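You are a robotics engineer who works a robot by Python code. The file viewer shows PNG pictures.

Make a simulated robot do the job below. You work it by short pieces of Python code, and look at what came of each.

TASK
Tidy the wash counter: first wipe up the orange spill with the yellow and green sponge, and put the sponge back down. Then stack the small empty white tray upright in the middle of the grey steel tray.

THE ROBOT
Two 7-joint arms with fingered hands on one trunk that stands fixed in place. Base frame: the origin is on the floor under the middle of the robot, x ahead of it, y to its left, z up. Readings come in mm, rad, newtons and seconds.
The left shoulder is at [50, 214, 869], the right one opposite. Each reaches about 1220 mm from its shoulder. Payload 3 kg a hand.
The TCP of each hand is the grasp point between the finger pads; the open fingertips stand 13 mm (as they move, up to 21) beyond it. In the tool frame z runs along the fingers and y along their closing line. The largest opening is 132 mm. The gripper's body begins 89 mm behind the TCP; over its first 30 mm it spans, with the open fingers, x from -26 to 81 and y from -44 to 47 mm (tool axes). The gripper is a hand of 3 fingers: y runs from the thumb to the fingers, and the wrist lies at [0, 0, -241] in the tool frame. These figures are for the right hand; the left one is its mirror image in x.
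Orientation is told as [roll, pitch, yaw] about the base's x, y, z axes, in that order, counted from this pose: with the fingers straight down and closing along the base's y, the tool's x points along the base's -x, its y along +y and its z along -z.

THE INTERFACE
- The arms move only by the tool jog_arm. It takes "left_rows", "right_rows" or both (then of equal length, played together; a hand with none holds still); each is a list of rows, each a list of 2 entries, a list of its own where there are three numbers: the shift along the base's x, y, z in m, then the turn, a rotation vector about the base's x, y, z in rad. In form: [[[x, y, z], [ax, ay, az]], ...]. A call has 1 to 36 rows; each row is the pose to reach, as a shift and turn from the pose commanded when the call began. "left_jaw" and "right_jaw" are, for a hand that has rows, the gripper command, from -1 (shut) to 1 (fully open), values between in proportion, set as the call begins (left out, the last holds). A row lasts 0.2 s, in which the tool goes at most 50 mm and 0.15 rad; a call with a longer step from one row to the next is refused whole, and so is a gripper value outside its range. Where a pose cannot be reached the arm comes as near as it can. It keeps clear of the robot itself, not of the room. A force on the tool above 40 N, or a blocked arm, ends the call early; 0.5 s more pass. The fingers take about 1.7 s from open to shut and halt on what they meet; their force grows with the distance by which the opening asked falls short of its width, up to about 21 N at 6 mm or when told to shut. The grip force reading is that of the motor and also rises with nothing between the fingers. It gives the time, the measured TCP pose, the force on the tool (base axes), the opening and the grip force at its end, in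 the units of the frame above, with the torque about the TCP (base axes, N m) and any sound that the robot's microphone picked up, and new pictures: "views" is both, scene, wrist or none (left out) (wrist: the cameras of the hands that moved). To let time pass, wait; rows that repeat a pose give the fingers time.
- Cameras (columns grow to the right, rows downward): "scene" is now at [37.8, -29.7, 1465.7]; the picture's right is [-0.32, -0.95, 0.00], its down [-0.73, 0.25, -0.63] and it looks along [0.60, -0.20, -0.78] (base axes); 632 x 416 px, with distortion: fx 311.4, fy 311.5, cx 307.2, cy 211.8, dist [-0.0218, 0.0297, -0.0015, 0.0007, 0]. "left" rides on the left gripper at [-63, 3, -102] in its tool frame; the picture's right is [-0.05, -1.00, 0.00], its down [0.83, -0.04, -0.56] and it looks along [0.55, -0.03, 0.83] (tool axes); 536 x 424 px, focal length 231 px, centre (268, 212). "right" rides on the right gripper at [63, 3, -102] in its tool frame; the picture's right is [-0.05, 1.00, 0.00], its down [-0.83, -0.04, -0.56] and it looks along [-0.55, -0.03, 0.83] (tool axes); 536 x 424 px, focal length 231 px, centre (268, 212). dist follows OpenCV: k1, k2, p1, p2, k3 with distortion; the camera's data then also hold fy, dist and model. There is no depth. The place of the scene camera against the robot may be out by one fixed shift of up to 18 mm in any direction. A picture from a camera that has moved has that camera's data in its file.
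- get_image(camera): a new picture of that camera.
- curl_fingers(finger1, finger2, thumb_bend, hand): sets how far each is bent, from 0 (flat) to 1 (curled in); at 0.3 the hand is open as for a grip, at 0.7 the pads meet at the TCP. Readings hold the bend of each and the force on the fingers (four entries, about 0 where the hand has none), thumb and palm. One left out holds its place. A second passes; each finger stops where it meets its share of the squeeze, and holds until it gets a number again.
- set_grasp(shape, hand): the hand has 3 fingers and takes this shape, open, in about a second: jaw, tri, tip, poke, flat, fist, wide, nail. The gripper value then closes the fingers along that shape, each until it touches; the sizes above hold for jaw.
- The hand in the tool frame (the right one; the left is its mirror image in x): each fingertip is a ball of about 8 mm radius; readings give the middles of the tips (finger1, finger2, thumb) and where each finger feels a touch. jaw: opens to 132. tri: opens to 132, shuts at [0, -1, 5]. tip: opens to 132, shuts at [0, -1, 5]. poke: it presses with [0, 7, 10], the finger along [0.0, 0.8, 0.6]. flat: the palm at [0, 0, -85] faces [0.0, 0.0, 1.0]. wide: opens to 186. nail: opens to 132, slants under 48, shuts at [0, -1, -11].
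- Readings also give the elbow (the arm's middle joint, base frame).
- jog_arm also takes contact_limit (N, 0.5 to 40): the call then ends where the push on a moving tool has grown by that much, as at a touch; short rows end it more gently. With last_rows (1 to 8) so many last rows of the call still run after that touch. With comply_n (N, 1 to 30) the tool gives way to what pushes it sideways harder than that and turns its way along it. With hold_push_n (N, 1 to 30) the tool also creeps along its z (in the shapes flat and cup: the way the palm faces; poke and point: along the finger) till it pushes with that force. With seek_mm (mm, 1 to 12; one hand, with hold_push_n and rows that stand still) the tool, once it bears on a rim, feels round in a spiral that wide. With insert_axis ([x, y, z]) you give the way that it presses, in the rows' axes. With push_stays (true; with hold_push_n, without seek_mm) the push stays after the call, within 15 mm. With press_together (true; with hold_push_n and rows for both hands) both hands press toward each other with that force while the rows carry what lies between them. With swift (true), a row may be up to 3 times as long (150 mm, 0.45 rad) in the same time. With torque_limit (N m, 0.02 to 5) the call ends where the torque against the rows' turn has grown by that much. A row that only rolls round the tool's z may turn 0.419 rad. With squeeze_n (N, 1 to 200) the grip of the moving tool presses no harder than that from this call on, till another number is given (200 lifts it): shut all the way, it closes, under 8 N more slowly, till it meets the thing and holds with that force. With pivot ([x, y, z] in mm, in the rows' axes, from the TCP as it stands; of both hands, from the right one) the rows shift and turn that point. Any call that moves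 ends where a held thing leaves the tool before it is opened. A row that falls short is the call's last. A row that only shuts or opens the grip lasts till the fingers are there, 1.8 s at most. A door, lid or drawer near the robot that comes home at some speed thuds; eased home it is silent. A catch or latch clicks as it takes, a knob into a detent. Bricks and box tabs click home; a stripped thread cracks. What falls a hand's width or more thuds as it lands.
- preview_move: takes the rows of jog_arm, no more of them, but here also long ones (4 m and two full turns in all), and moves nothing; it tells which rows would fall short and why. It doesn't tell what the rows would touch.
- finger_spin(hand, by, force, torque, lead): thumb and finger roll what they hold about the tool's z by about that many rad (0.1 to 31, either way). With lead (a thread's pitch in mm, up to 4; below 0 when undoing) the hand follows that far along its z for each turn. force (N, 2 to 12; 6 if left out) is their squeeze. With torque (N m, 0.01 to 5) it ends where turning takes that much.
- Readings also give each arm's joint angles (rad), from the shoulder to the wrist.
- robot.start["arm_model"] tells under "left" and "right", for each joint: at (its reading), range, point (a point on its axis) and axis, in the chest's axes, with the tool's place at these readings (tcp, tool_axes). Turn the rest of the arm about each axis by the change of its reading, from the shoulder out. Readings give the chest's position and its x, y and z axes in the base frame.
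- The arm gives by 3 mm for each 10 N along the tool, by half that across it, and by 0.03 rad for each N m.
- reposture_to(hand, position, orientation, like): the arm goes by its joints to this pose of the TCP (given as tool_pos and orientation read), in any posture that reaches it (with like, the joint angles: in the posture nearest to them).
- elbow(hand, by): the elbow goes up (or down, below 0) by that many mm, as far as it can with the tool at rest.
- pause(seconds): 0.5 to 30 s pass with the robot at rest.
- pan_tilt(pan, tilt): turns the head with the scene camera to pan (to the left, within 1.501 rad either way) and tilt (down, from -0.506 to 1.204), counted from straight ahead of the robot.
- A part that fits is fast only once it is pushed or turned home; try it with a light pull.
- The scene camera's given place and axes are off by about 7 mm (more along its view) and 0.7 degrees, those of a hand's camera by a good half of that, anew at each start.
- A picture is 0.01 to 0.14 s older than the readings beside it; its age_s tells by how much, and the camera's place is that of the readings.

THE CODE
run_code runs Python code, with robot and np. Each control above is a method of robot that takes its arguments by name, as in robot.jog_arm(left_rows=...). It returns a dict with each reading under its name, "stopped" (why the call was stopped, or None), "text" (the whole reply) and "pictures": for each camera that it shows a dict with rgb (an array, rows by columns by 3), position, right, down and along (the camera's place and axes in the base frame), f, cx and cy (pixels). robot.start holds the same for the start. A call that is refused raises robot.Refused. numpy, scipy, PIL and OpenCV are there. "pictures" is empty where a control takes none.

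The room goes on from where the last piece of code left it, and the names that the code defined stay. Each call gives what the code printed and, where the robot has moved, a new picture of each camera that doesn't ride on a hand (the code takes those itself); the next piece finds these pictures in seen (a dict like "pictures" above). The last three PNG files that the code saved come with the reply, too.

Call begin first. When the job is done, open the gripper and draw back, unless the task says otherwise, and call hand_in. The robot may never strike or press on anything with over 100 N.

Request:
begin()

```text
The code runs in /workdir/runs/start0.
t: 0.0
left_tool_pos: [505.3, 171.5, 1207.9]
left_orientation: [-0.002, 0.0, -0.152]
left_ft_force: [-0.5, -0.4, 0.0]
left_torque: [-0.03, 0.01, 0.01]
left_opening: 131.9
left_grasp_force: 0.0
left_shape: jaw
left_bend: [0.3, 0.3, 0.3]
left_finger forces: [0.1, 0.0, 0.0, 0.0, 0.0, 0.0]
left_fingertips: [[-11.8, 74.5, 4.9], [12.3, 74.0, 5.2], [-0.6, -75.5, 3.7]]
left_joint angles: [-0.028, 0.063, -0.035, 0.269, 0.072, 0.625, 1.48]
left_elbow: [254.2, 184.8, 1491.4]
right_tool_pos: [454.3, -278.7, 1205.2]
right_orientation: [-0.001, 0.0, -0.151]
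right_ft_force: [-0.3, 0.0, -0.8]
right_torque: [-0.04, 0.01, 0.0]
right_opening: 132.0
right_grasp_force: 0.1
right_shape: jaw
right_bend: [0.3, 0.3, 0.3]
right_finger forces: [0.1, 0.1, 0.0, 0.1, 0.1, 0.0]
right_fingertips: [[12.6, 73.3, 5.5], [-11.6, 74.7, 4.3], [0.1, -75.4, 4.2]]
right_joint angles: [-0.019, 0.017, 0.098, 0.312, -0.202, 0.613, -1.464]
right_elbow: [204.7, -267.3, 1498.7]
chest position: [-0.1, 0.7, 953.6]
chest axes: [[1.0, 0.0, 0.0], [0.0, 1.0, 0.0], [0.0, 0.0, 1.0]]
head pan, tilt: [-0.326, 0.888]
at 0 s; pictures: scene
```

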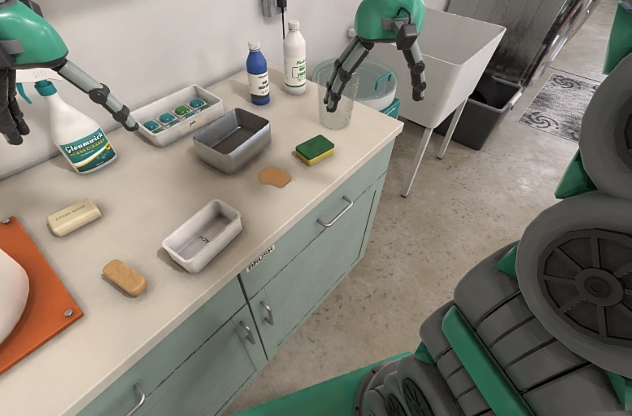

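```python
import numpy as np, cv2
from PIL import Image
print(robot.start.keys())
print(robot.start['arm_model'])
def save(p,name,s=2):
    im=Image.fromarray(p['rgb']); im=im.resize((im.width*s,im.height*s),Image.LANCZOS); im.save(name)
P={}
for c in ['scene','left','right']:
    r=robot.get_image(camera=c)
    p=r['pictures'][c]; P[c]=p
    print(c,{k:v for k,v in p.items() if k!='rgb'})
    save(p,c+'.png')
```

```text
dict_keys(['stopped', 'text', 't', 'left_tool_pos', 'left_orientation', 'left_ft_force', 'left_torque', 'left_opening', 'left_grasp_force', 'left_shape', 'left_bend', 'left_finger forces', 'left_fingertips', 'left_joint angles', 'left_elbow', 'right_tool_pos', 'right_orientation', 'right_ft_force', 'right_torque', 'right_opening', 'right_grasp_force', 'right_shape', 'right_bend', 'right_finger forces', 'right_fingertips', 'right_joint angles', 'right_elbow', 'chest position', 'chest axes', 'head pan, tilt', 'pictures', 'arm_model'])
{'left': {'at': [-0.02705, 0.0637, -0.03421, 0.26861, 0.07069, 0.62518, 1.48039], 'range': [[-2.46091, 2.46091], [-0.41888, 0.64577], [-0.62832, 0.62832], [-0.29671, 0.64577], [-2.86234, 2.86234], [-0.68068, 0.68068], [-3.00197, 3.00197]], 'point': [[50.0, 213.7, -85.0], [64.4, 213.4, 150.8], [93.1, 210.0, 299.5], [254.4, 187.3, 538.8], [326.6, 182.9, 561.6], [504.9, 172.0, 495.9], [504.9, 171.9, 435.9]], 'axis': [[0.0, 0.0, 1.0], [0.0813, 2.9989, 0.0], [-1.9629, 0.0532, 0.3796], [0.1601, 3.9877, 0.2691], [-0.9522, 0.0585, -0.2998], [0.184, 2.9944, -0.0003], [0.0, 0.0001, 1.0]], 'slides': [False, False, False, False, False, False, False], 'tcp': [504.9, 171.9, 254.5], 'tool_axes': [[-0.9885, 0.1512, 0.0], [0.1512, 0.9885, -0.0001], [0.0, -0.0001, -1.0]]}, 'right': {'at': [-0.01937, 0.01693, 0.09774, 0.31206, -0.20246, 0.61209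, -1.46346], 'range': [[-2.46091, 2.46091], [-0.41888, 0.64577], [-0.62832, 0.62832], [-0.29671, 0.64577], [-2.86234, 2.86234], [-0.68068, 0.68068], [-3.00197, 3.00197]], 'point': [[50.0, -213.8, -85.0], [53.9, -213.7, 151.5], [61.7, -220.9, 302.4], [203.7, -267.6, 545.0], [276.8, -270.9, 564.8], [454.5, -278.8, 494.2], [454.5, -278.8, 434.2]], 'axis': [[0.0, 0.0, -1.0], [-0.058, 2.9994, 0.0], [1.997, 0.0386, -0.102], [-0.0362, 3.9238, 0.7764], [0.964, -0.043, 0.2622], [0.1336, 2.997, 0.0001], [0.0001, 0.0, -1.0]], 'slides': [False, False, False, False, False, False, False], 'tcp': [454.6, -278.8, 252.9], 'tool_axes': [[-0.9885, 0.1513, -0.0001], [0.1513, 0.9885, 0.0001], [0.0001, 0.0, -1.0]]}}
scene {'position': array([  37.8,  -29.7, 1465.7]), 'right': array([-0.3203, -0.9473,  0.    ]), 'down': array([-0.735 ,  0.2485, -0.6309]), 'along': array([ 0.5977, -0.2021, -0.7758]), 'f': 311.4, 'cx': 307.2, 'cy': 211.8, 'fy': 311.5, 'dist': array([-0.0218,  0.0297, -0.0015,  0.0007,  0.    ]), 'model': 'radial', 'age_s': 0.04}
left {'position': array([ 567.8,  165. , 1310.5]), 'right': array([-1.002e-01, -9.950e-01,  8.000e-04]), 'down': array([-0.8275,  0.0838,  0.5552]), 'along': array([-0.5525,  0.0549, -0.8317]), 'f': 230.7, 'cx': 268.0, 'cy': 212.0, 'age_s': 0.014}
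right {'position': array([ 393.2, -266.3, 1307.4]), 'right': array([ 2.035e-01,  9.791e-01, -3.000e-04]), 'down': array([ 0.8139, -0.169 ,  0.556 ]), 'along': array([ 0.5443, -0.1135, -0.8312]), 'f': 230.7, 'cx': 268.0, 'cy': 212.0, 'age_s': 0.019}
at 0 s; pictures: scene.png, left.png, right.png
```

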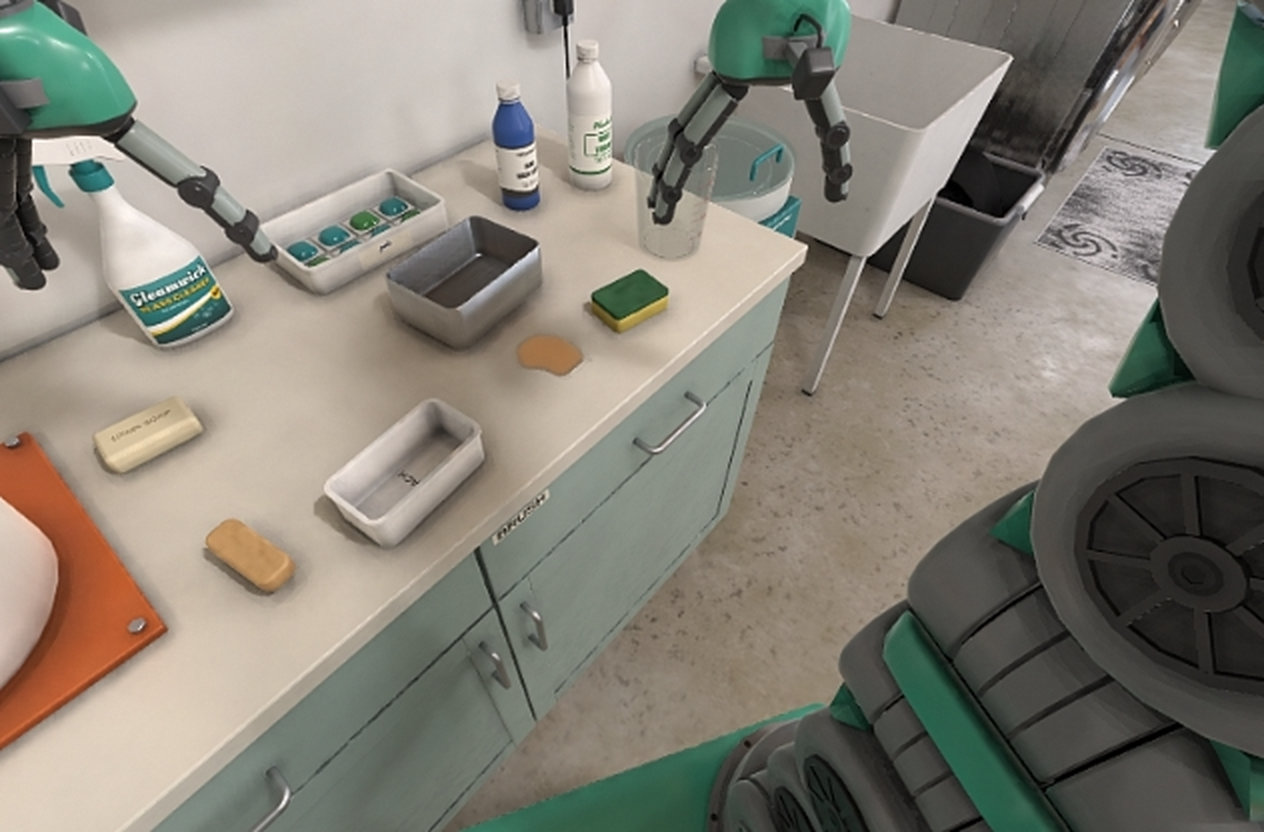

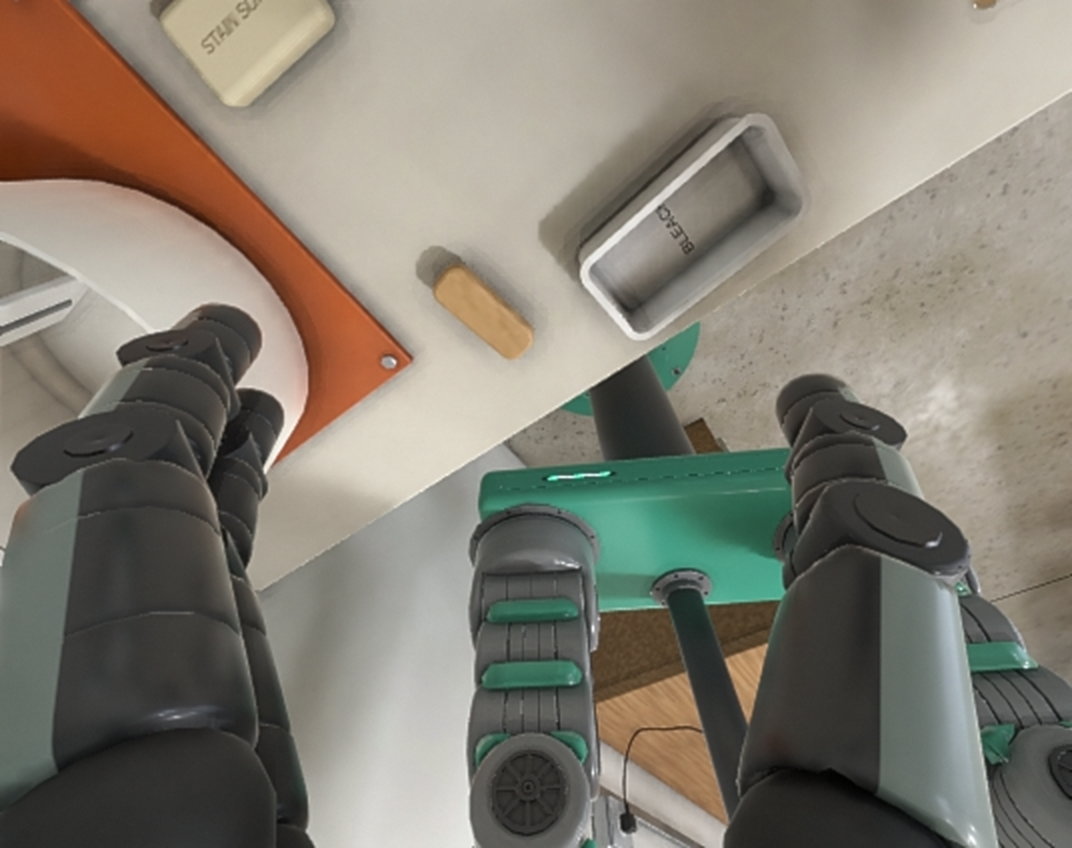

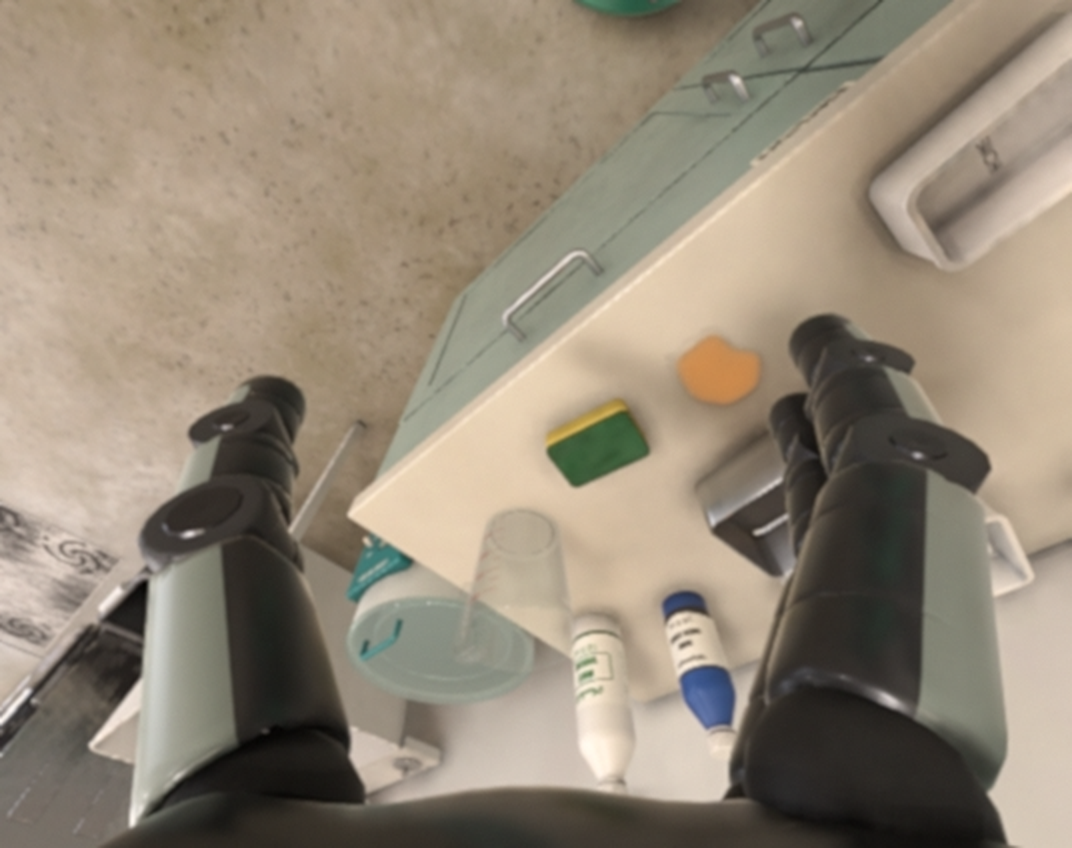

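```python
def ray(p,u,v):
    if 'dist' in p:
        K=np.array([[p['f'],0,p['cx']],[0,p.get('fy',p['f']),p['cy']],[0,0,1]])
        x,y=cv2.undistortPoints(np.array([[[u,v]]],float),K,np.array(p['dist']))[0,0]
    else:
        x=(u-p['cx'])/p['f']; y=(v-p['cy'])/p['f']
    d=np.array(p['along'])+x*np.array(p['right'])+y*np.array(p['down'])
    return np.array(p['position'],float),d/np.linalg.norm(d)
def onz(p,u,v,z):
    o,d=ray(p,u,v); return o+d*(z-o[2])/d[2]
def tri(obs):
    A=np.zeros((3,3));b=np.zeros(3);R=[]
    for p,u,v in obs:
        o,d=ray(p,u,v);M=np.eye(3)-np.outer(d,d);A+=M;b+=M@o;R.append((o,M))
    X=np.linalg.solve(A,b)
    return X.round(1),[round(float(np.linalg.norm(M@(X-o))),1) for o,M in R]
def proj(p,X):
    X=np.atleast_2d(np.array(X,float))-p['position']
    z=X@p['along'];x=X@p['right']/z;y=X@p['down']/z
    if 'dist' in p:
        k1,k2,p1,p2,k3=p['dist'];r2=x*x+y*y;f=1+k1*r2+k2*r2*r2+k3*r2**3
        x,y=x*f+2*p1*x*y+p2*(r2+2*x*x), y*f+p1*(r2+2*y*y)+2*p2*x*y
    return np.c_[p['cx']+p['f']*x,p['cy']+p.get('fy',p['f'])*y]
S,L,R=P['scene'],P['left'],P['right']
print('spill',tri([(S,550/2,355/2),(R,719/2,371/2)]))
print('corner',tri([(S,806/2,246/2),(R,349/2,515/2)]))
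print('sponge top',tri([(S,630/2,293/2),(R,599/2,449/2)]))
print('bolt',tri([(S,137/2,625/2),(L,390/2,361/2)]))
print('brush',tri([(S,249/2,550/2),(L,484/2,311/2)]))
print('text',tri([(S,409/2,479/2),(R,988/2,155/2),(L,682/2,242/2)]))
def crop(p,box,name,s=6):
    im=Image.fromarray(p['rgb']).crop(box); im=im.resize((im.width*s,im.height*s),Image.BICUBIC); im.save(name)
crop(S,(150,80,370,290),'c1.png',5)
```

```text
spill (array([ 635.1, -133.9,  884.4]), [9.5, 9.5])
corner (array([ 824.2, -649.7,  805.7]), [5.4, 5.4])
sponge top (array([ 688.3, -265.8,  912.1]), [8.6, 8.6])
bolt (array([385.6, 322.8, 902.2]), [3.2, 3.2])
brush (array([428.5, 223.3, 909.8]), [2.4, 2.4])
text (array([474.3,  56.9, 909.4]), [8.6, 11.3, 5.9])
at 0 s; pictures: c1.png
```

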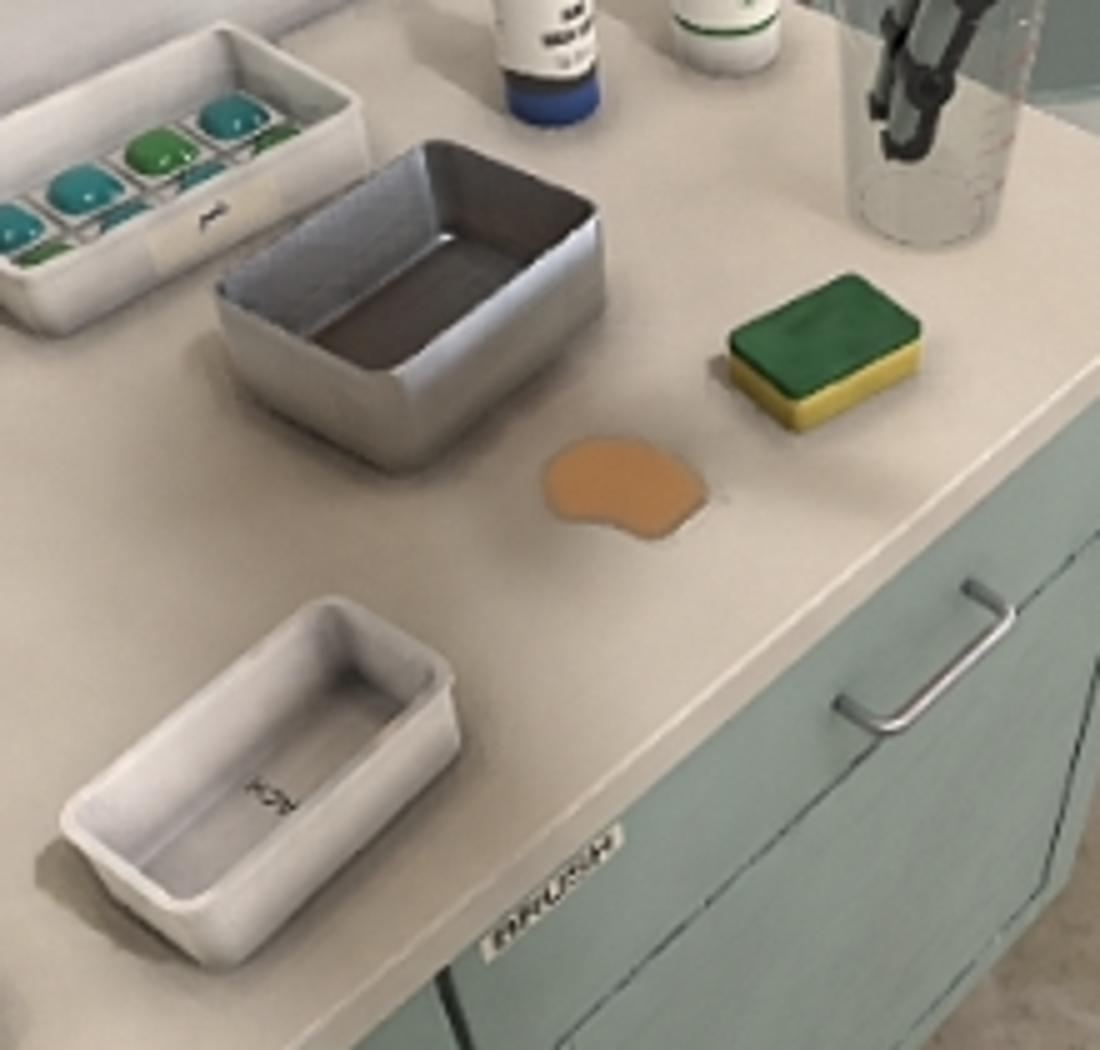

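```python
from scipy.spatial.transform import Rotation as Rot
R0=np.diag([-1.,1,-1])
def Rof(rpy): return Rot.from_euler('xyz',rpy).as_matrix()@R0
last=robot.start
def upd(r):
    global last; last=r; return r
def pose(h): return np.array(last[h+'_tool_pos'],float),Rof(last[h+'_orientation'])
def mkrows(h,pos=None,rpy=None,Rm=None,step=30,astep=0.1):
    p,Rc=pose(h)
    pos=p if pos is None else np.array(pos,float)
    Rt=Rm if Rm is not None else (Rc if rpy is None else Rof(rpy))
    d=pos-p; rv=Rot.from_matrix(Rt@Rc.T).as_rotvec()
    n=int(max(1,np.ceil(np.linalg.norm(d)/step),np.ceil(np.linalg.norm(rv)/astep)))
    return [[list(d*(i+1)/n/1000),list(rv*(i+1)/n)] for i in range(n)]
def show(r,h):
    print('t',r['t'],'stop',r['stopped'],'|',h,r[h+'_tool_pos'],r[h+'_orientation'],'F',r[h+'_ft_force'],'T',r[h+'_torque'],'open',r[h+'_opening'],'gf',r[h+'_grasp_force'])
def move(h,pos=None,rpy=None,Rm=None,step=30,astep=0.1,jaw=None,hold=0,**kw):
    rows=mkrows(h,pos,rpy,Rm,step,astep); rows+= [rows[-1]]*hold
    assert len(rows)<=36,len(rows)
    a={h+'_rows':rows}
    if jaw is not None: a[h+'_jaw']=jaw
    r=upd(robot.jog_arm(**a,**kw)); show(r,h); return r
def prev(h,pos=None,rpy=None,Rm=None):
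    r=robot.preview_move(**{h+'_rows':mkrows(h,pos,rpy,Rm,50,0.15)}); print(r['text'])
def snap(c,name=None,s=2):
    r=robot.get_image(camera=c); p=r['pictures'][c]
    if name: save(p,name,s)
    return p
for nm,(u,v) in dict(corner=(806,246),e1=(140,825),e2=(480,530),cup=(668,240),spill=(550,355)).items(): print(nm,onz(S,u/2,v/2,890).round())
prev('right',[560,-200,1170],[0,0,0.0])
move('right',[560,-200,1170],[0,0,0.0])
V1=snap('right','v1.png')
move('right',[440,-100,1150],[0,0,0.0])
V2=snap('right','v2.png')
```

```text
corner [ 723. -575.  890.]
e1 [217. 300. 890.]
e2 [390.  -0. 890.]
cup [ 806. -378.  890.]
spill [ 618. -137.  890.]
every row is in reach
right fingertips at the last pose, as now bent (base frame): [[548.0, -126.0, 1167.0], [572.0, -126.0, 1167.0], [560.0, -275.0, 1167.0]]
t 1.5 stop None | right [560.6, -200.0, 1173.0] [0.001, -0.001, -0.005] F [-0.2, -0.2, 0.8] T [-0.04, 0.01, 0.01] open 132.0 gf 0.1
t 3.2 stop None | right [439.9, -101.3, 1148.2] [0.0, -0.001, 0.004] F [0.9, 0.1, -0.7] T [0.04, -0.01, -0.01] open 132.0 gf 0.1
at 3 s; pictures: scene, v1.png, v2.png
```

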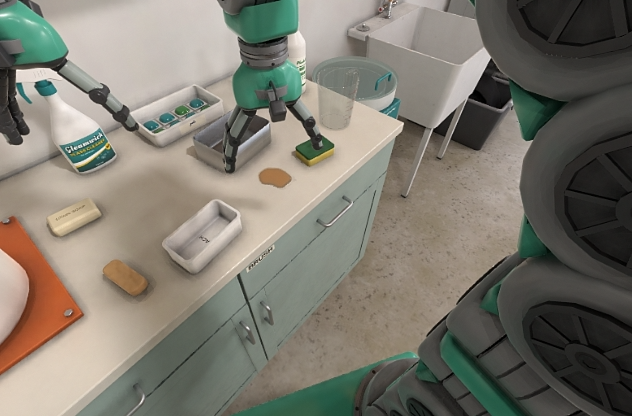

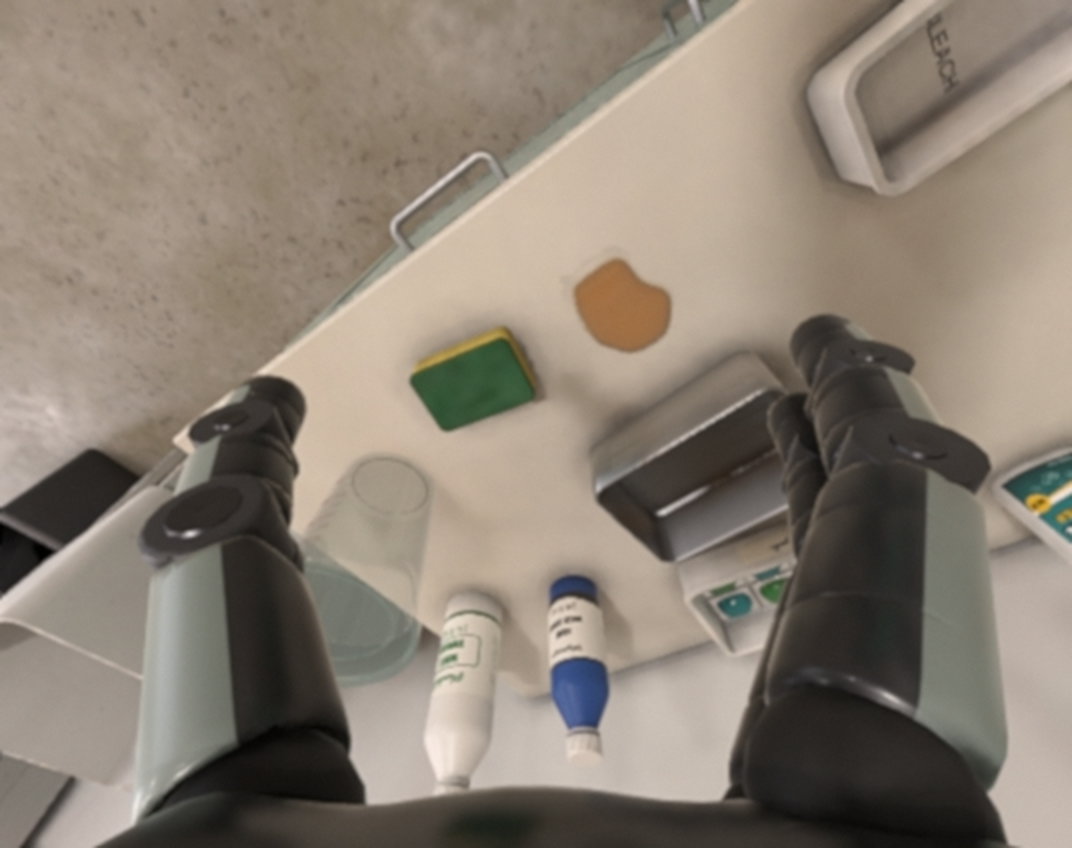

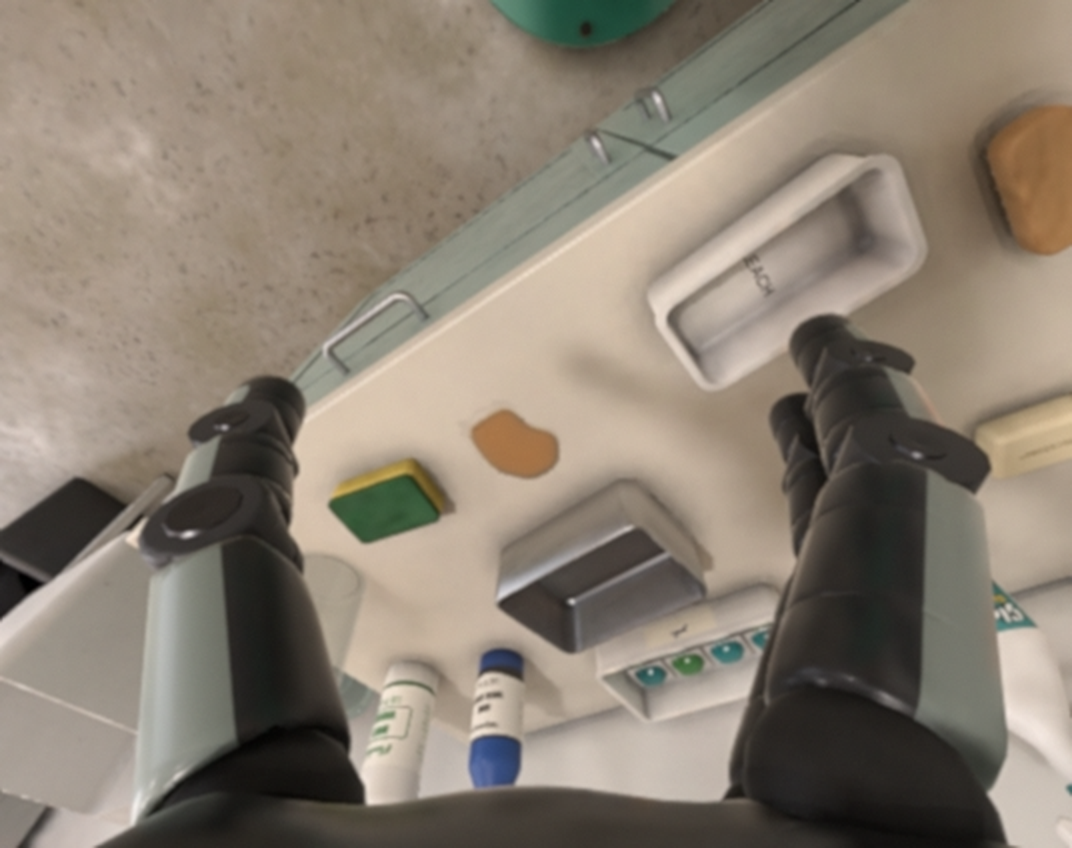

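```python
def seg(p,kind):
    hsv=cv2.cvtColor(p['rgb'],cv2.COLOR_RGB2HSV).astype(int);H,Sa,V=hsv[...,0],hsv[...,1],hsv[...,2]
    if kind=='spill': m=(H>8)&(H<20)&(Sa>110)&(V>110)
    if kind=='green': m=(H>45)&(H<78)&(Sa>90)&(V>35)
    return m.astype(np.uint8)
def blob(p,kind,u,v):
    m=seg(p,kind);n,lab,st,ce=cv2.connectedComponentsWithStats(m)
    k=min([i for i in range(1,n) if st[i,4]>30],key=lambda i:np.hypot(*(ce[i]-[u,v])))
    c=max(cv2.findContours((lab==k).astype(np.uint8),cv2.RETR_EXTERNAL,cv2.CHAIN_APPROX_NONE)[0],key=len)[:,0]
    return ce[k],c
sp=[(R,719/2,371/2),(V1,622/2,305/2),(V2,515/2,445/2)]
o=[(p,*blob(p,'spill',u,v)[0]) for p,u,v in sp]; print(tri(o))
gr=[(R,599/2,449/2),(V1,475/2,385/2),(V2,385/2,508/2)]
o2=[(p,*blob(p,'green',u,v)[0]) for p,u,v in gr]; print(tri(o2))
zs=tri(o)[0][2]; zg=tri(o2)[0][2]
for p,u,v in gr+[(S,315,146)]:
    c=blob(p,'green',u,v)[1]; W=np.array([onz(p,a,b,zg)[:2] for a,b in c],np.float32); print(cv2.minAreaRect(W))
for p,u,v in sp+[(S,275,177)]:
    c=blob(p,'spill',u,v)[1]; W=np.array([onz(p,a,b,zs)[:2] for a,b in c],np.float32); print(cv2.minEnclosingCircle(W),W.min(0),W.max(0))
print('steel far corner',tri([(R,783/2,577/2),(V1,668/2,561/2),(V2,572/2,652/2)]))
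print('steel right corner',tri([(R,712/2,527/2),(V1,597/2,494/2),(V2,499/2,603/2)]))
print('white corner',tri([(R,950/2,269/2),(V1,890/2,194/2),(V2,712/2,389/2)]))
print('white corner',tri([(R,872/2,190/2),(V1,810/2,88/2),(V2,649/2,295/2)]))
```

```text
(array([ 635.3, -132.4,  896.5]), [1.7, 0.4, 1.4])
(array([ 689. , -260.3,  916. ]), [3.7, 2.1, 2.1])
((695.697021484375, -262.6311340332031), (59.067020416259766, 90.26941680908203), 20.47304344177246)
((692.7080078125, -263.44281005859375), (60.50309371948242, 90.59578704833984), 21.29747772216797)
((689.323974609375, -265.7011413574219), (54.72319412231445, 89.76577758789062), 18.144296646118164)
((674.116943359375, -265.83319091796875), (61.8188362121582, 91.25829315185547), 18.061500549316406)
((639.8890380859375, -133.26803588867188), 43.0357780456543) [ 597.3939  -171.13194] [676.7353  -92.93101]
((637.4374389648438, -133.0356903076172), 42.27272415161133) [ 596.34906 -170.11107] [673.47107 -93.49546]
((634.910400390625, -132.75567626953125), 41.67108917236328) [ 596.7015  -169.64923] [670.93726  -94.643166]
((615.119140625, -133.98739624023438), 40.13095474243164) [ 577.8989  -169.45917] [650.8105  -97.56347]
steel far corner (array([874.9, -83.4, 966.4]), [3.8, 2.3, 2.9])
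steel right corner (array([ 787. , -157.3,  960.1]), [0.6, 0.3, 0.3])
white corner (array([552.2,  24.2, 949.1]), [1.3, 1.4, 0.5])
white corner (array([493.3, -18.9, 905.5]), [0.9, 0.3, 0.7])
at 3 s; pictures: none, as the robot has not moved
```

```python
move('right',[720,-90,1130],[0,0,0.52])
V3=snap('right','v3.png')
move('right',[720,20,1130],[0,0,-0.9])
V4=snap('right','v4.png')
move('right',[660,-200,1100],[0,0,-1.22])
V5=snap('right','v5.png')
print(last['right_joint angles'])
```

```text
t 5.8 stop None | right [695.7, -89.6, 1130.6] [0.0, 0.006, 0.473] F [0.3, -0.7, -1.1] T [0.01, -0.03, 0.01] open 132.0 gf 0.0
t 6.3 stop None | right [693.9, -87.6, 1131.7] [-0.001, 0.004, 0.436] F [-0.7, 0.5, 0.1] T [-0.01, -0.01, 0.02] open 132.0 gf 0.0
t 10.2 stop None | right [661.3, -199.4, 1099.5] [0.003, -0.002, -1.217] F [0.4, -0.1, 0.7] T [0.02, 0.04, -0.02] open 132.0 gf 0.0
[-0.098, 0.199, 0.045, 0.199, -0.077, 0.583, -0.318]
at 10 s; pictures: scene, v3.png, v4.png, v5.png
```

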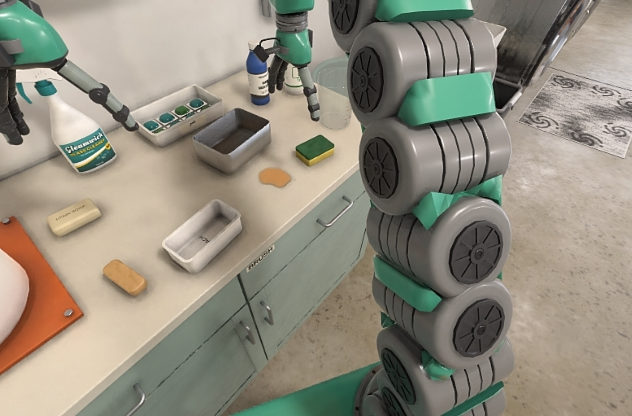

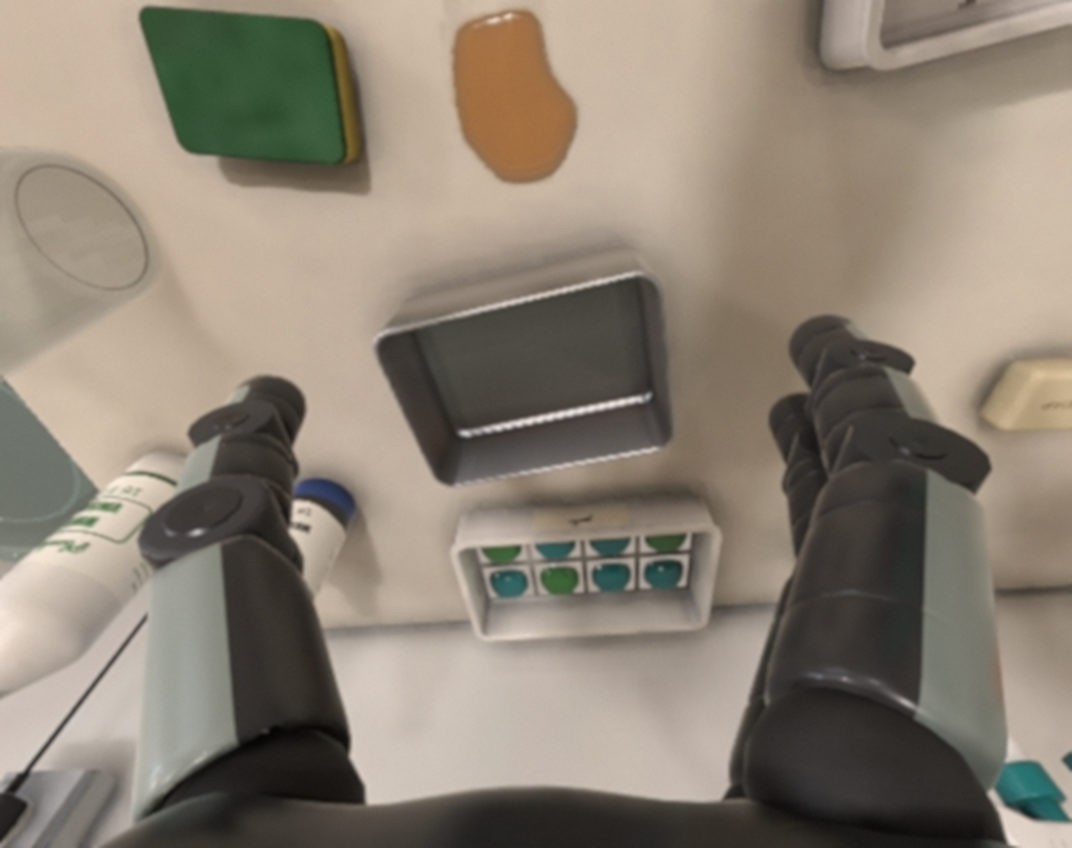

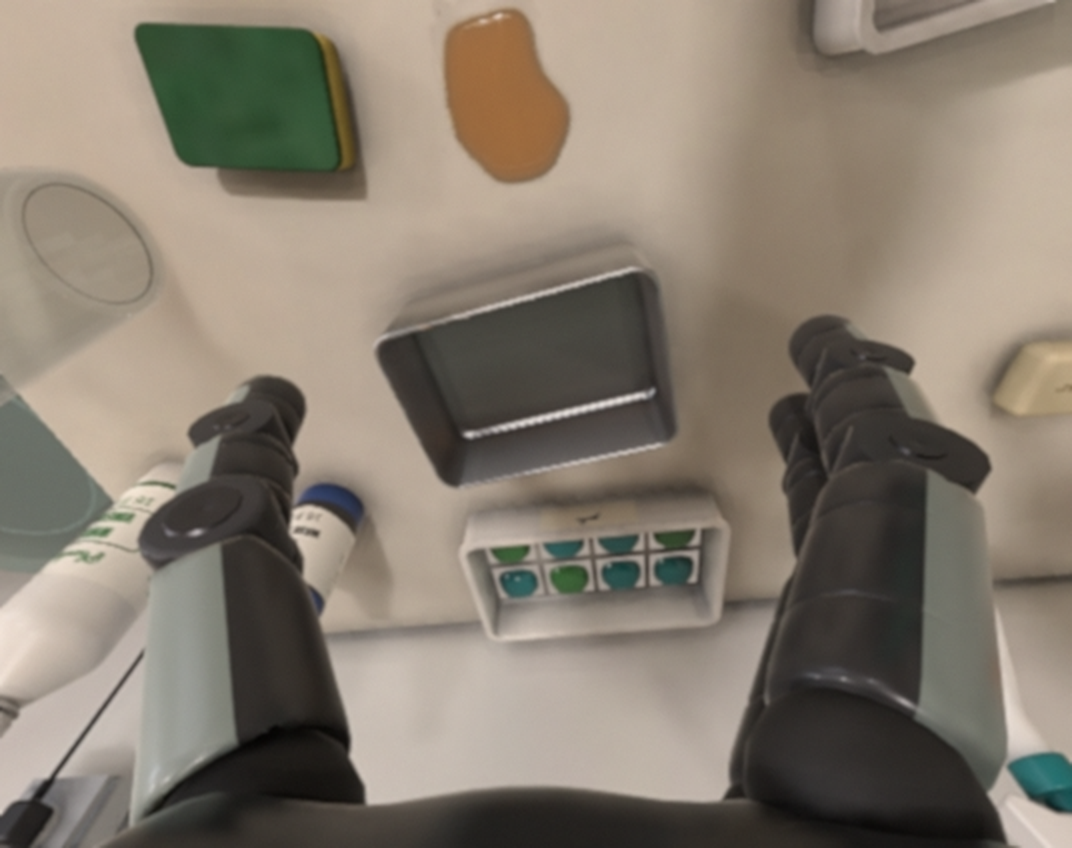

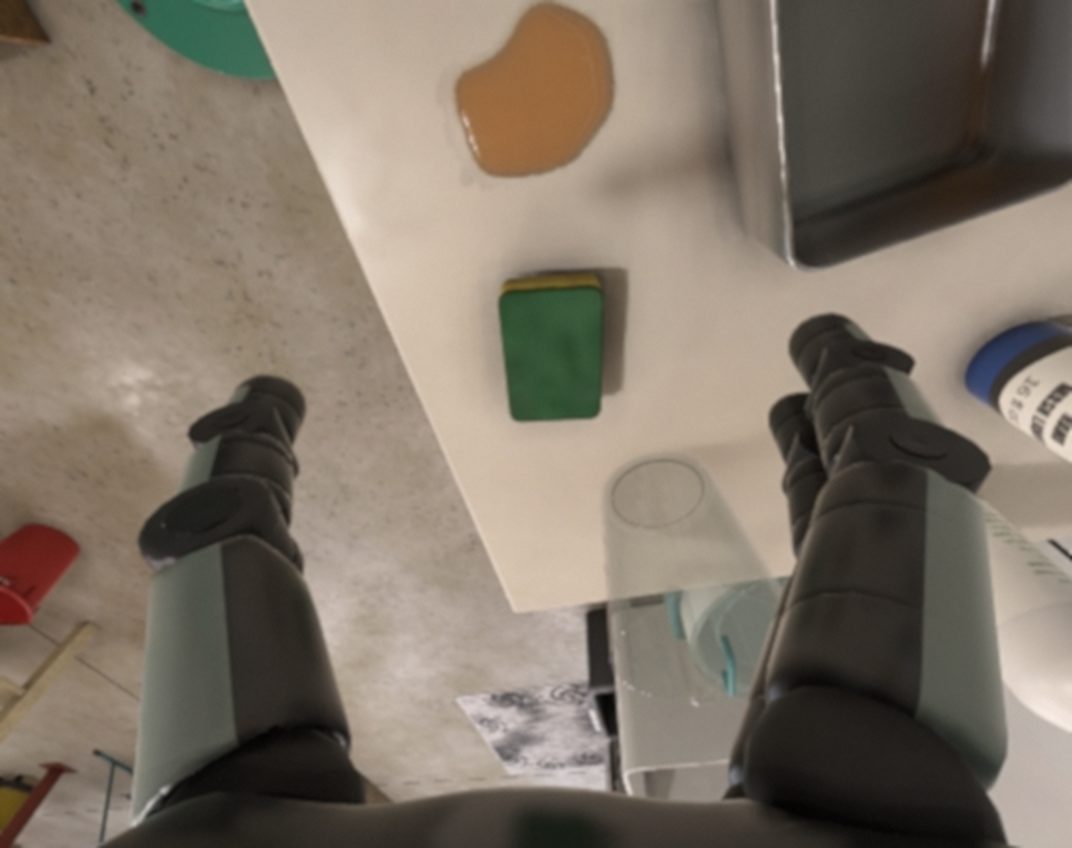

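```python
prev('right',[720,-90,1130],[0,0,0.52])
prev('right',[720,20,1130],[0,0,-0.9])
prev('right',[785,-55,960],[0,0,-0.9])
prev('right',[636,-100,920],[0,0,-1.22])
prev('left',[785,-55,1000],[0,0,-0.9])
sp2=sp+[(V3,510/2,95/2),(V5,535/2,95/2)]
o=[(p,*blob(p,'spill',u,v)[0]) for p,u,v in sp2]; print(tri(o))
gr2=gr+[(V3,245/2,85/2),(V5,552/2,355/2)]
for z in (908,914,920):
  print(z)
  for p,u,v in gr2:
    c=blob(p,'green',u,v)[1]; W=np.array([onz(p,a,b,z)[:2] for a,b in c],np.float32); r=cv2.minAreaRect(W);print(np.round(r[0],1),np.round(r[1],1),round(r[2],1))
for z in (882,888,894):
  print(z)
  for p,u,v in sp2:
    c=blob(p,'spill',u,v)[1]; W=np.array([onz(p,a,b,z)[:2] for a,b in c],np.float32); print(np.round(cv2.minEnclosingCircle(W)[0],1),W.min(0).round(),W.max(0).round())
print('steel rc',tri([(R,712/2,527/2),(V1,597/2,494/2),(V2,499/2,603/2),(V3,378/2,337/2),(V5,797/2,264/2)]))
for u,v in [(378,337),(652,272),(671,445),(446,486)]: print(onz(V3,u/2,v/2,958).round())
```

```text
right hand would fall short: row 10, 11, 12 (row 10: joint 6 at its end (1 is at the shoulder); short by 4.0 mm and 0.052 rad; no clear posture reaches the last pose from here; it does with the tool turned by [-0.227, -0.122, 0.0] rad about the base axes)
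right fingertips at the last pose, as now bent (base frame): [[673.0, -31.0, 1125.0], [694.0, -19.0, 1125.0], [757.0, -154.0, 1126.0]]
right hand would fall short: row 4, 5 (row 4: joint 6 at its end (1 is at the shoulder); short by 34.0 mm and 0.052 rad; no clear posture reaches the last pose from here; it does with the tool turned by [0.262, -0.035, 0.0] rad about the base axes)
right fingertips at the last pose, as now bent (base frame): [[771.0, 76.0, 1125.0], [786.0, 57.0, 1125.0], [661.0, -26.0, 1126.0]]
every row is in reach
right fingertips at the last pose, as now bent (base frame): [[836.0, 1.0, 955.0], [851.0, -18.0, 955.0], [726.0, -101.0, 956.0]]
every row is in reach
right fingertips at the last pose, as now bent (base frame): [[702.0, -63.0, 915.0], [710.0, -85.0, 915.0], [566.0, -125.0, 916.0]]
left hand would fall short: row 8, 9 (row 8: joint 6 at its end (1 is at the shoulder); short by 7.0 mm and 0.017 rad; no clear posture reaches the last pose from here; it does with the tool turned by [0.157, -0.209, 0.0] rad about the base axes)
left fingertips at the last pose, as now bent (base frame): [[850.0, -18.0, 996.0], [835.0, 1.0, 996.0], [726.0, -101.0, 996.0]]
(array([ 637.3, -132.1,  893.7]), [1.6, 1.3, 1.6, 3.6, 4.3])
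908
[ 701.9 -262.6] [60.3 92.1] 20.5
[ 697.1 -264.9] [61.9 92.6] 21.3
[ 696.8 -269.7] [56.  91.9] 18.1
[ 693.4 -270.9] [65.4 97.9] 21.5
[ 695.9 -269.7] [64.5 95.7] 21.1
914
[ 697.2 -262.6] [59.4 90.7] 20.5
[ 693.8 -263.8] [60.8 91.1] 21.3
[ 691.2 -266.7] [55.1 90.3] 18.1
[ 692.4 -268. ] [64.2 96.1] 21.5
[ 694.8 -267. ] [63.2 93.8] 21.1
920
[ 692.6 -262.7] [58.5 89.3] 20.5
[ 690.5 -262.7] [59.8 89.6] 21.3
[ 685.6 -263.7] [54.1 88.7] 18.1
[ 691.3 -265.2] [63.  94.3] 21.5
[ 693.7 -264.3] [61.9 91.8] 21.1
882
[ 648.6 -128.6] [ 605. -168.] [687. -87.]
[ 642.9 -130.6] [ 600. -169.] [680. -90.]
[ 645.5 -134.1] [ 606. -173.] [683. -94.]
[ 638.2 -135.2] [ 594. -175.] [677. -93.]
[ 640.2 -133.4] [ 597. -174.] [680. -91.]
888
[ 645.  -130.5] [ 602. -169.] [683. -89.]
[ 640.6 -131.6] [ 599. -170.] [677. -91.]
[ 641.1 -133.6] [ 602. -171.] [678. -95.]
[ 638.1 -134.8] [ 595. -174.] [676. -94.]
[ 640.2 -133.5] [ 598. -174.] [679. -92.]
894
[ 641.4 -132.5] [ 599. -171.] [678. -92.]
[ 638.4 -132.6] [ 597. -170.] [675. -93.]
[ 636.7 -133. ] [ 598. -170.] [673. -95.]
[ 638.1 -134.5] [ 596. -173.] [676. -94.]
[ 640.3 -133.6] [ 599. -173.] [678. -93.]
steel rc (array([ 784.1, -158.5,  963. ]), [0.5, 0.8, 1.9, 2.1, 2.9])
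[ 785. -161.  958.]
[679. -24. 958.]
[780.  56. 958.]
[886. -82. 958.]
at 10 s; pictures: scene
```

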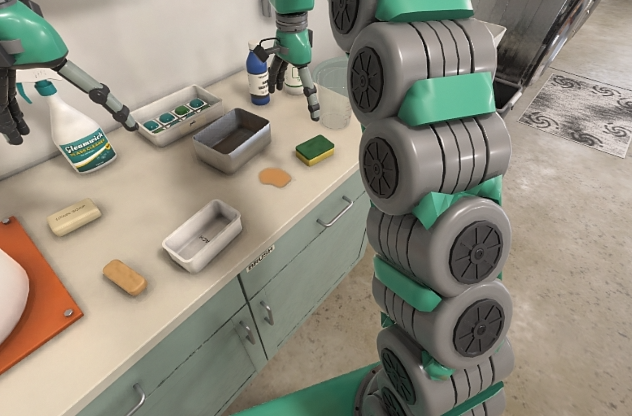

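```python
YAW=np.radians(21-90)
move('right',[692.5,-264,985],[0,0,YAW],jaw=0.4,step=20,hold=2)
print(last['right_fingertips'])
V6=snap('right','v6.png')
c=blob(V6,'green',270,200)[1]
for z in (916,920,924):
    W=np.array([onz(V6,a,b,z)[:2] for a,b in c],np.float32); r=cv2.minAreaRect(W);print(z,np.round(r[0],1),np.round(r[1],1),round(r[2],1))
```

```text
t 12.3 stop None | right [691.7, -262.4, 984.8] [0.0, 0.0, -1.207] F [0.5, 0.6, -0.1] T [-0.05, -0.01, 0.0] open 91.4 gf 0.1
[[11.8, 53.6, 6.0], [-12.1, 54.0, 5.4], [-0.3, -55.5, 4.4]]
916 [ 681.  -318.6] [5.3 9.6] 13.8
920 [ 680.9 -315.9] [5.1 9.4] 13.8
924 [ 680.7 -313.2] [5.  9.1] 13.8
at 12 s; pictures: scene, v6.png
```

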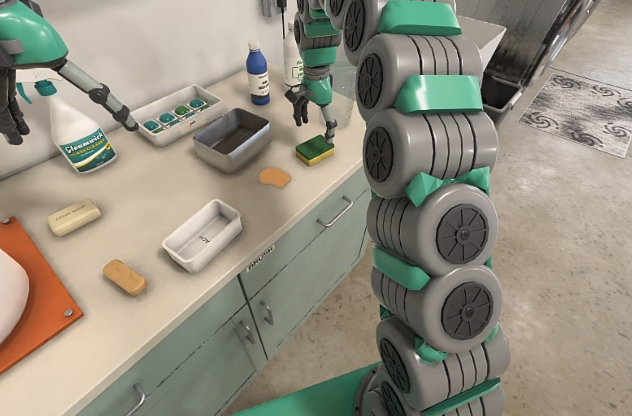

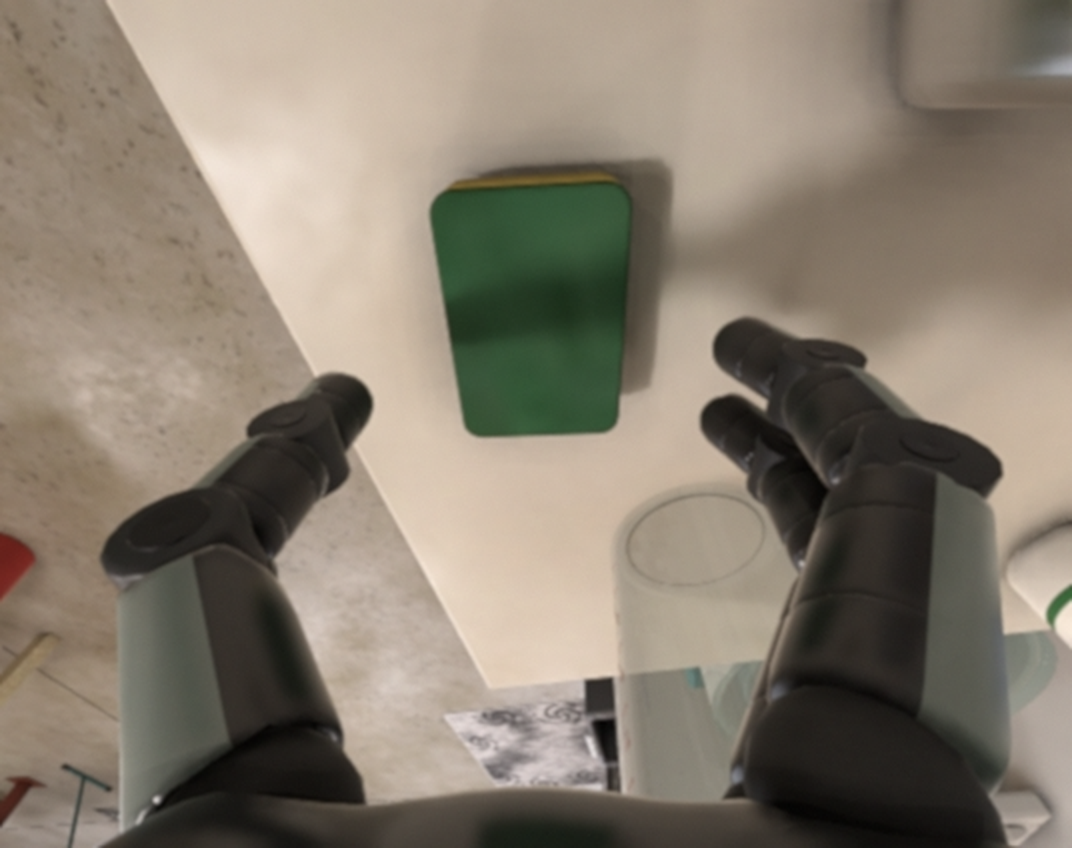

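```python
c=blob(V6,'green',268,150)[1]
for z in (916,920,924):
    W=np.array([onz(V6,a,b,z)[:2] for a,b in c],np.float32); r=cv2.minAreaRect(W);print(z,np.round(r[0],1),np.round(r[1],1),round(r[2],1))
move('right',[692,-264,935],[0,0,YAW],step=15,hold=1)
r=move('right',[692,-264,897],[0,0,YAW],step=2,contact_limit=2.5)
print(r['text'])
V7=snap('right','v7.png')
```

```text
916 [ 694.6 -268.3] [66.7 97.8] 20.5
920 [ 694.1 -266.8] [65.1 95.5] 20.5
924 [ 693.6 -265.3] [63.6 93.2] 20.5
t 13.6 stop None | right [694.2, -264.9, 934.7] [-0.002, 0.001, -1.199] F [0.2, -0.3, 0.0] T [-0.01, 0.04, -0.01] open 91.4 gf 0.0
t 16.6 stop stopped in row 12 (right hand): the force on the tool changed by as much as was asked; the commanded pose now lies on the row's line, as far along as the tool got | right [691.0, -264.2, 914.7] [-0.001, 0.001, -1.206] F [0.2, 0.6, 0.6] T [-0.02, 0.0, 0.0] open 91.5 gf 0.0
t: 16.6
left_tool_pos: [505.3, 171.5, 1207.9]
left_orientation: [-0.002, 0.0, -0.152]
left_ft_force: [0.7, -1.4, 0.8]
left_torque: [-0.03, 0.02, -0.01]
left_opening: 131.9
left_grasp_force: 0.0
left_shape: jaw
left_bend: [0.3, 0.3, 0.3]
left_finger forces: [0.1, 0.0, 0.1, 0.1, 0.0, 0.0]
left_fingertips: [[-11.8, 74.5, 4.9], [12.3, 74.0, 5.2], [-0.6, -75.5, 3.7]]
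left_joint angles: [-0.026, 0.063, -0.035, 0.269, 0.072, 0.625, 1.48]
left_elbow: [254.7, 188.4, 1495.5]
right_tool_pos: [691.0, -264.2, 914.7]
right_orientation: [-0.001, 0.001, -1.206]
right_ft_force: [0.2, 0.6, 0.6]
right_torque: [-0.02, 0.0, 0.0]
right_opening: 91.5
right_grasp_force: 0.0
right_shape: jaw
right_bend: [0.42, 0.42, 0.43]
right_finger forces: [0.2, 0.1, 0.0, 0.0, 0.0, 0.1]
right_fingertips: [[11.9, 54.6, 4.9], [-11.7, 53.6, 6.0], [-0.3, -55.5, 4.4]]
right_joint angles: [-0.026, 0.246, 0.084, 0.283, -0.131, 0.422, -0.412]
right_elbow: [467.5, -251.1, 1318.4]
right joints allow a turn about the tool's z of: [3.491, -2.618]
chest position: [-0.1, 0.7, 953.6]
chest axes: [[1.0, 0.0, 0.0], [0.0, 1.0, 0.0], [0.0, 0.0, 1.0]]
head pan, tilt: [-0.326, 0.888]
stopped in row 12 (right hand): the force on the tool changed by as much as was asked; the commanded pose now lies on the row's line, as far along as the tool got
at 17 s; pictures: scene, v7.png
```

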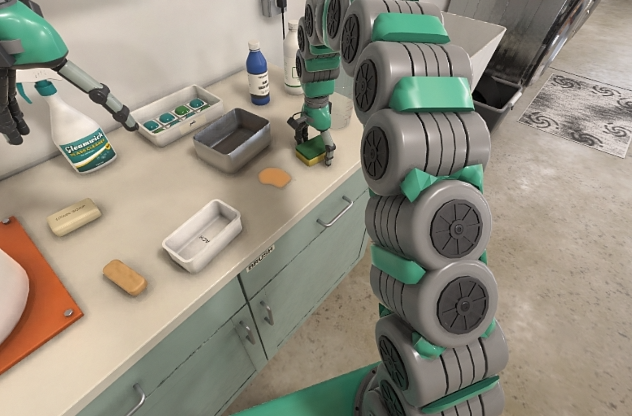

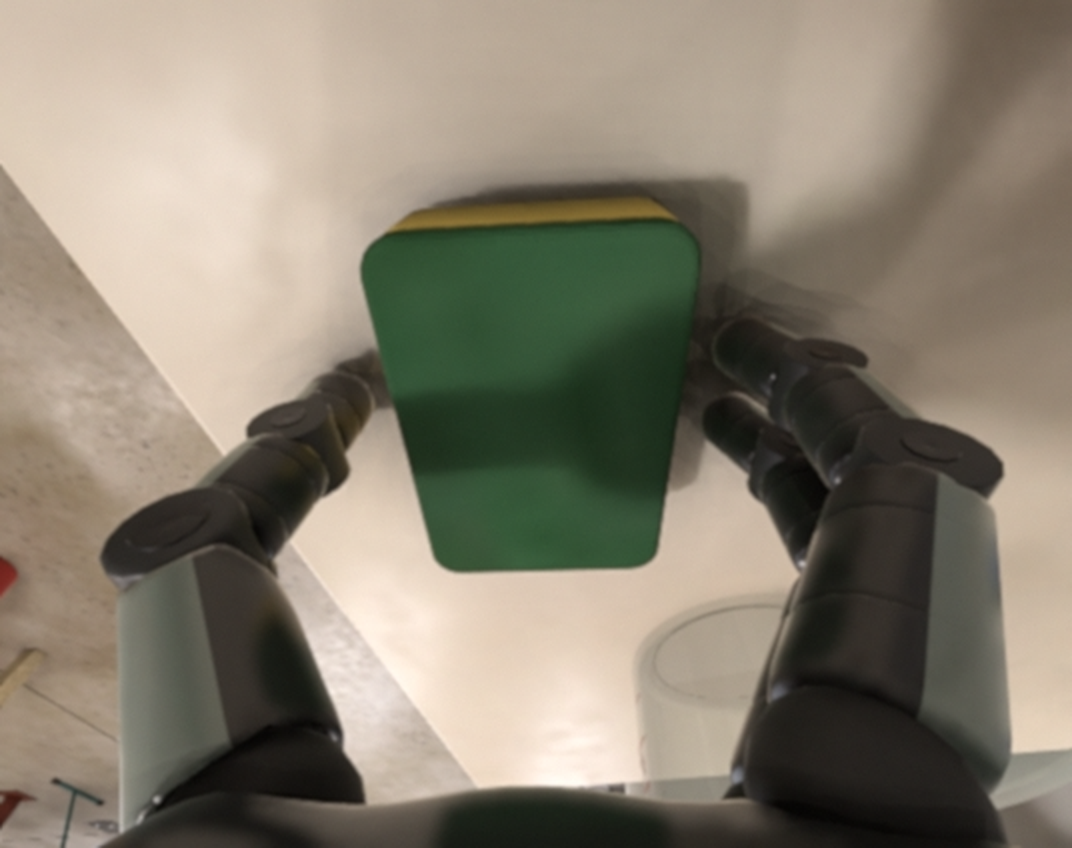

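```python
for z in (920,924,928,932):
  print(z)
  for p,u,v in [(V5,276,177),(V6,268,150),(V7,268,190)]:
    c=blob(p,'green',u,v)[1]
    W=np.array([onz(p,a,b,z)[:2] for a,b in c],np.float32); r=cv2.minAreaRect(W);print(np.round(r[0],1),np.round(r[1],1),round(r[2],1))
r=move('right',[691,-264,905],[0,0,YAW],step=1,contact_limit=4)
print(r['right_finger forces'])
r=upd(robot.pause(seconds=0.6));show(r,'right');print(r['right_finger forces'],r['right_fingertips'])
```

```text
920
[ 693.7 -264.3] [61.9 91.8] 21.1
[ 694.1 -266.8] [65.1 95.5] 20.5
[ 694.  -268.1] [ 69.  100.2] 20.7
924
[ 693.  -262.5] [61.  90.5] 21.1
[ 693.6 -265.3] [63.6 93.2] 20.5
[ 693.1 -265.4] [66.1 96. ] 20.7
928
[ 692.2 -260.7] [60.1 89.2] 21.1
[ 693.1 -263.7] [62.  90.9] 20.5
[ 692.2 -262.8] [63.2 91.8] 20.7
932
[ 691.5 -259. ] [59.2 87.9] 21.1
[ 692.6 -262.2] [60.4 88.6] 20.5
[ 691.3 -260.1] [60.4 87.6] 20.7
t 17.9 stop stopped in row 4 (right hand): the force on the tool changed by as much as was asked; the commanded pose now lies on the row's line, as far along as the tool got | right [691.2, -264.2, 914.4] [0.002, 0.0, -1.208] F [0.4, 0.0, 0.2] T [0.01, 0.03, 0.02] open 91.5 gf 0.2
[0.3, 0.2, 0.1, 0.0, 0.0, 0.0]
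t 18.5 stop None | right [691.2, -264.2, 914.5] [0.002, 0.0, -1.208] F [0.3, 0.8, 0.2] T [-0.01, -0.05, -0.01] open 91.5 gf 0.0
[0.3, 0.2, 0.0, 0.0, 0.0, 0.1] [[11.9, 54.6, 4.9], [-11.7, 53.6, 6.0], [-0.3, -55.5, 4.4]]
at 18 s; pictures: scene
```

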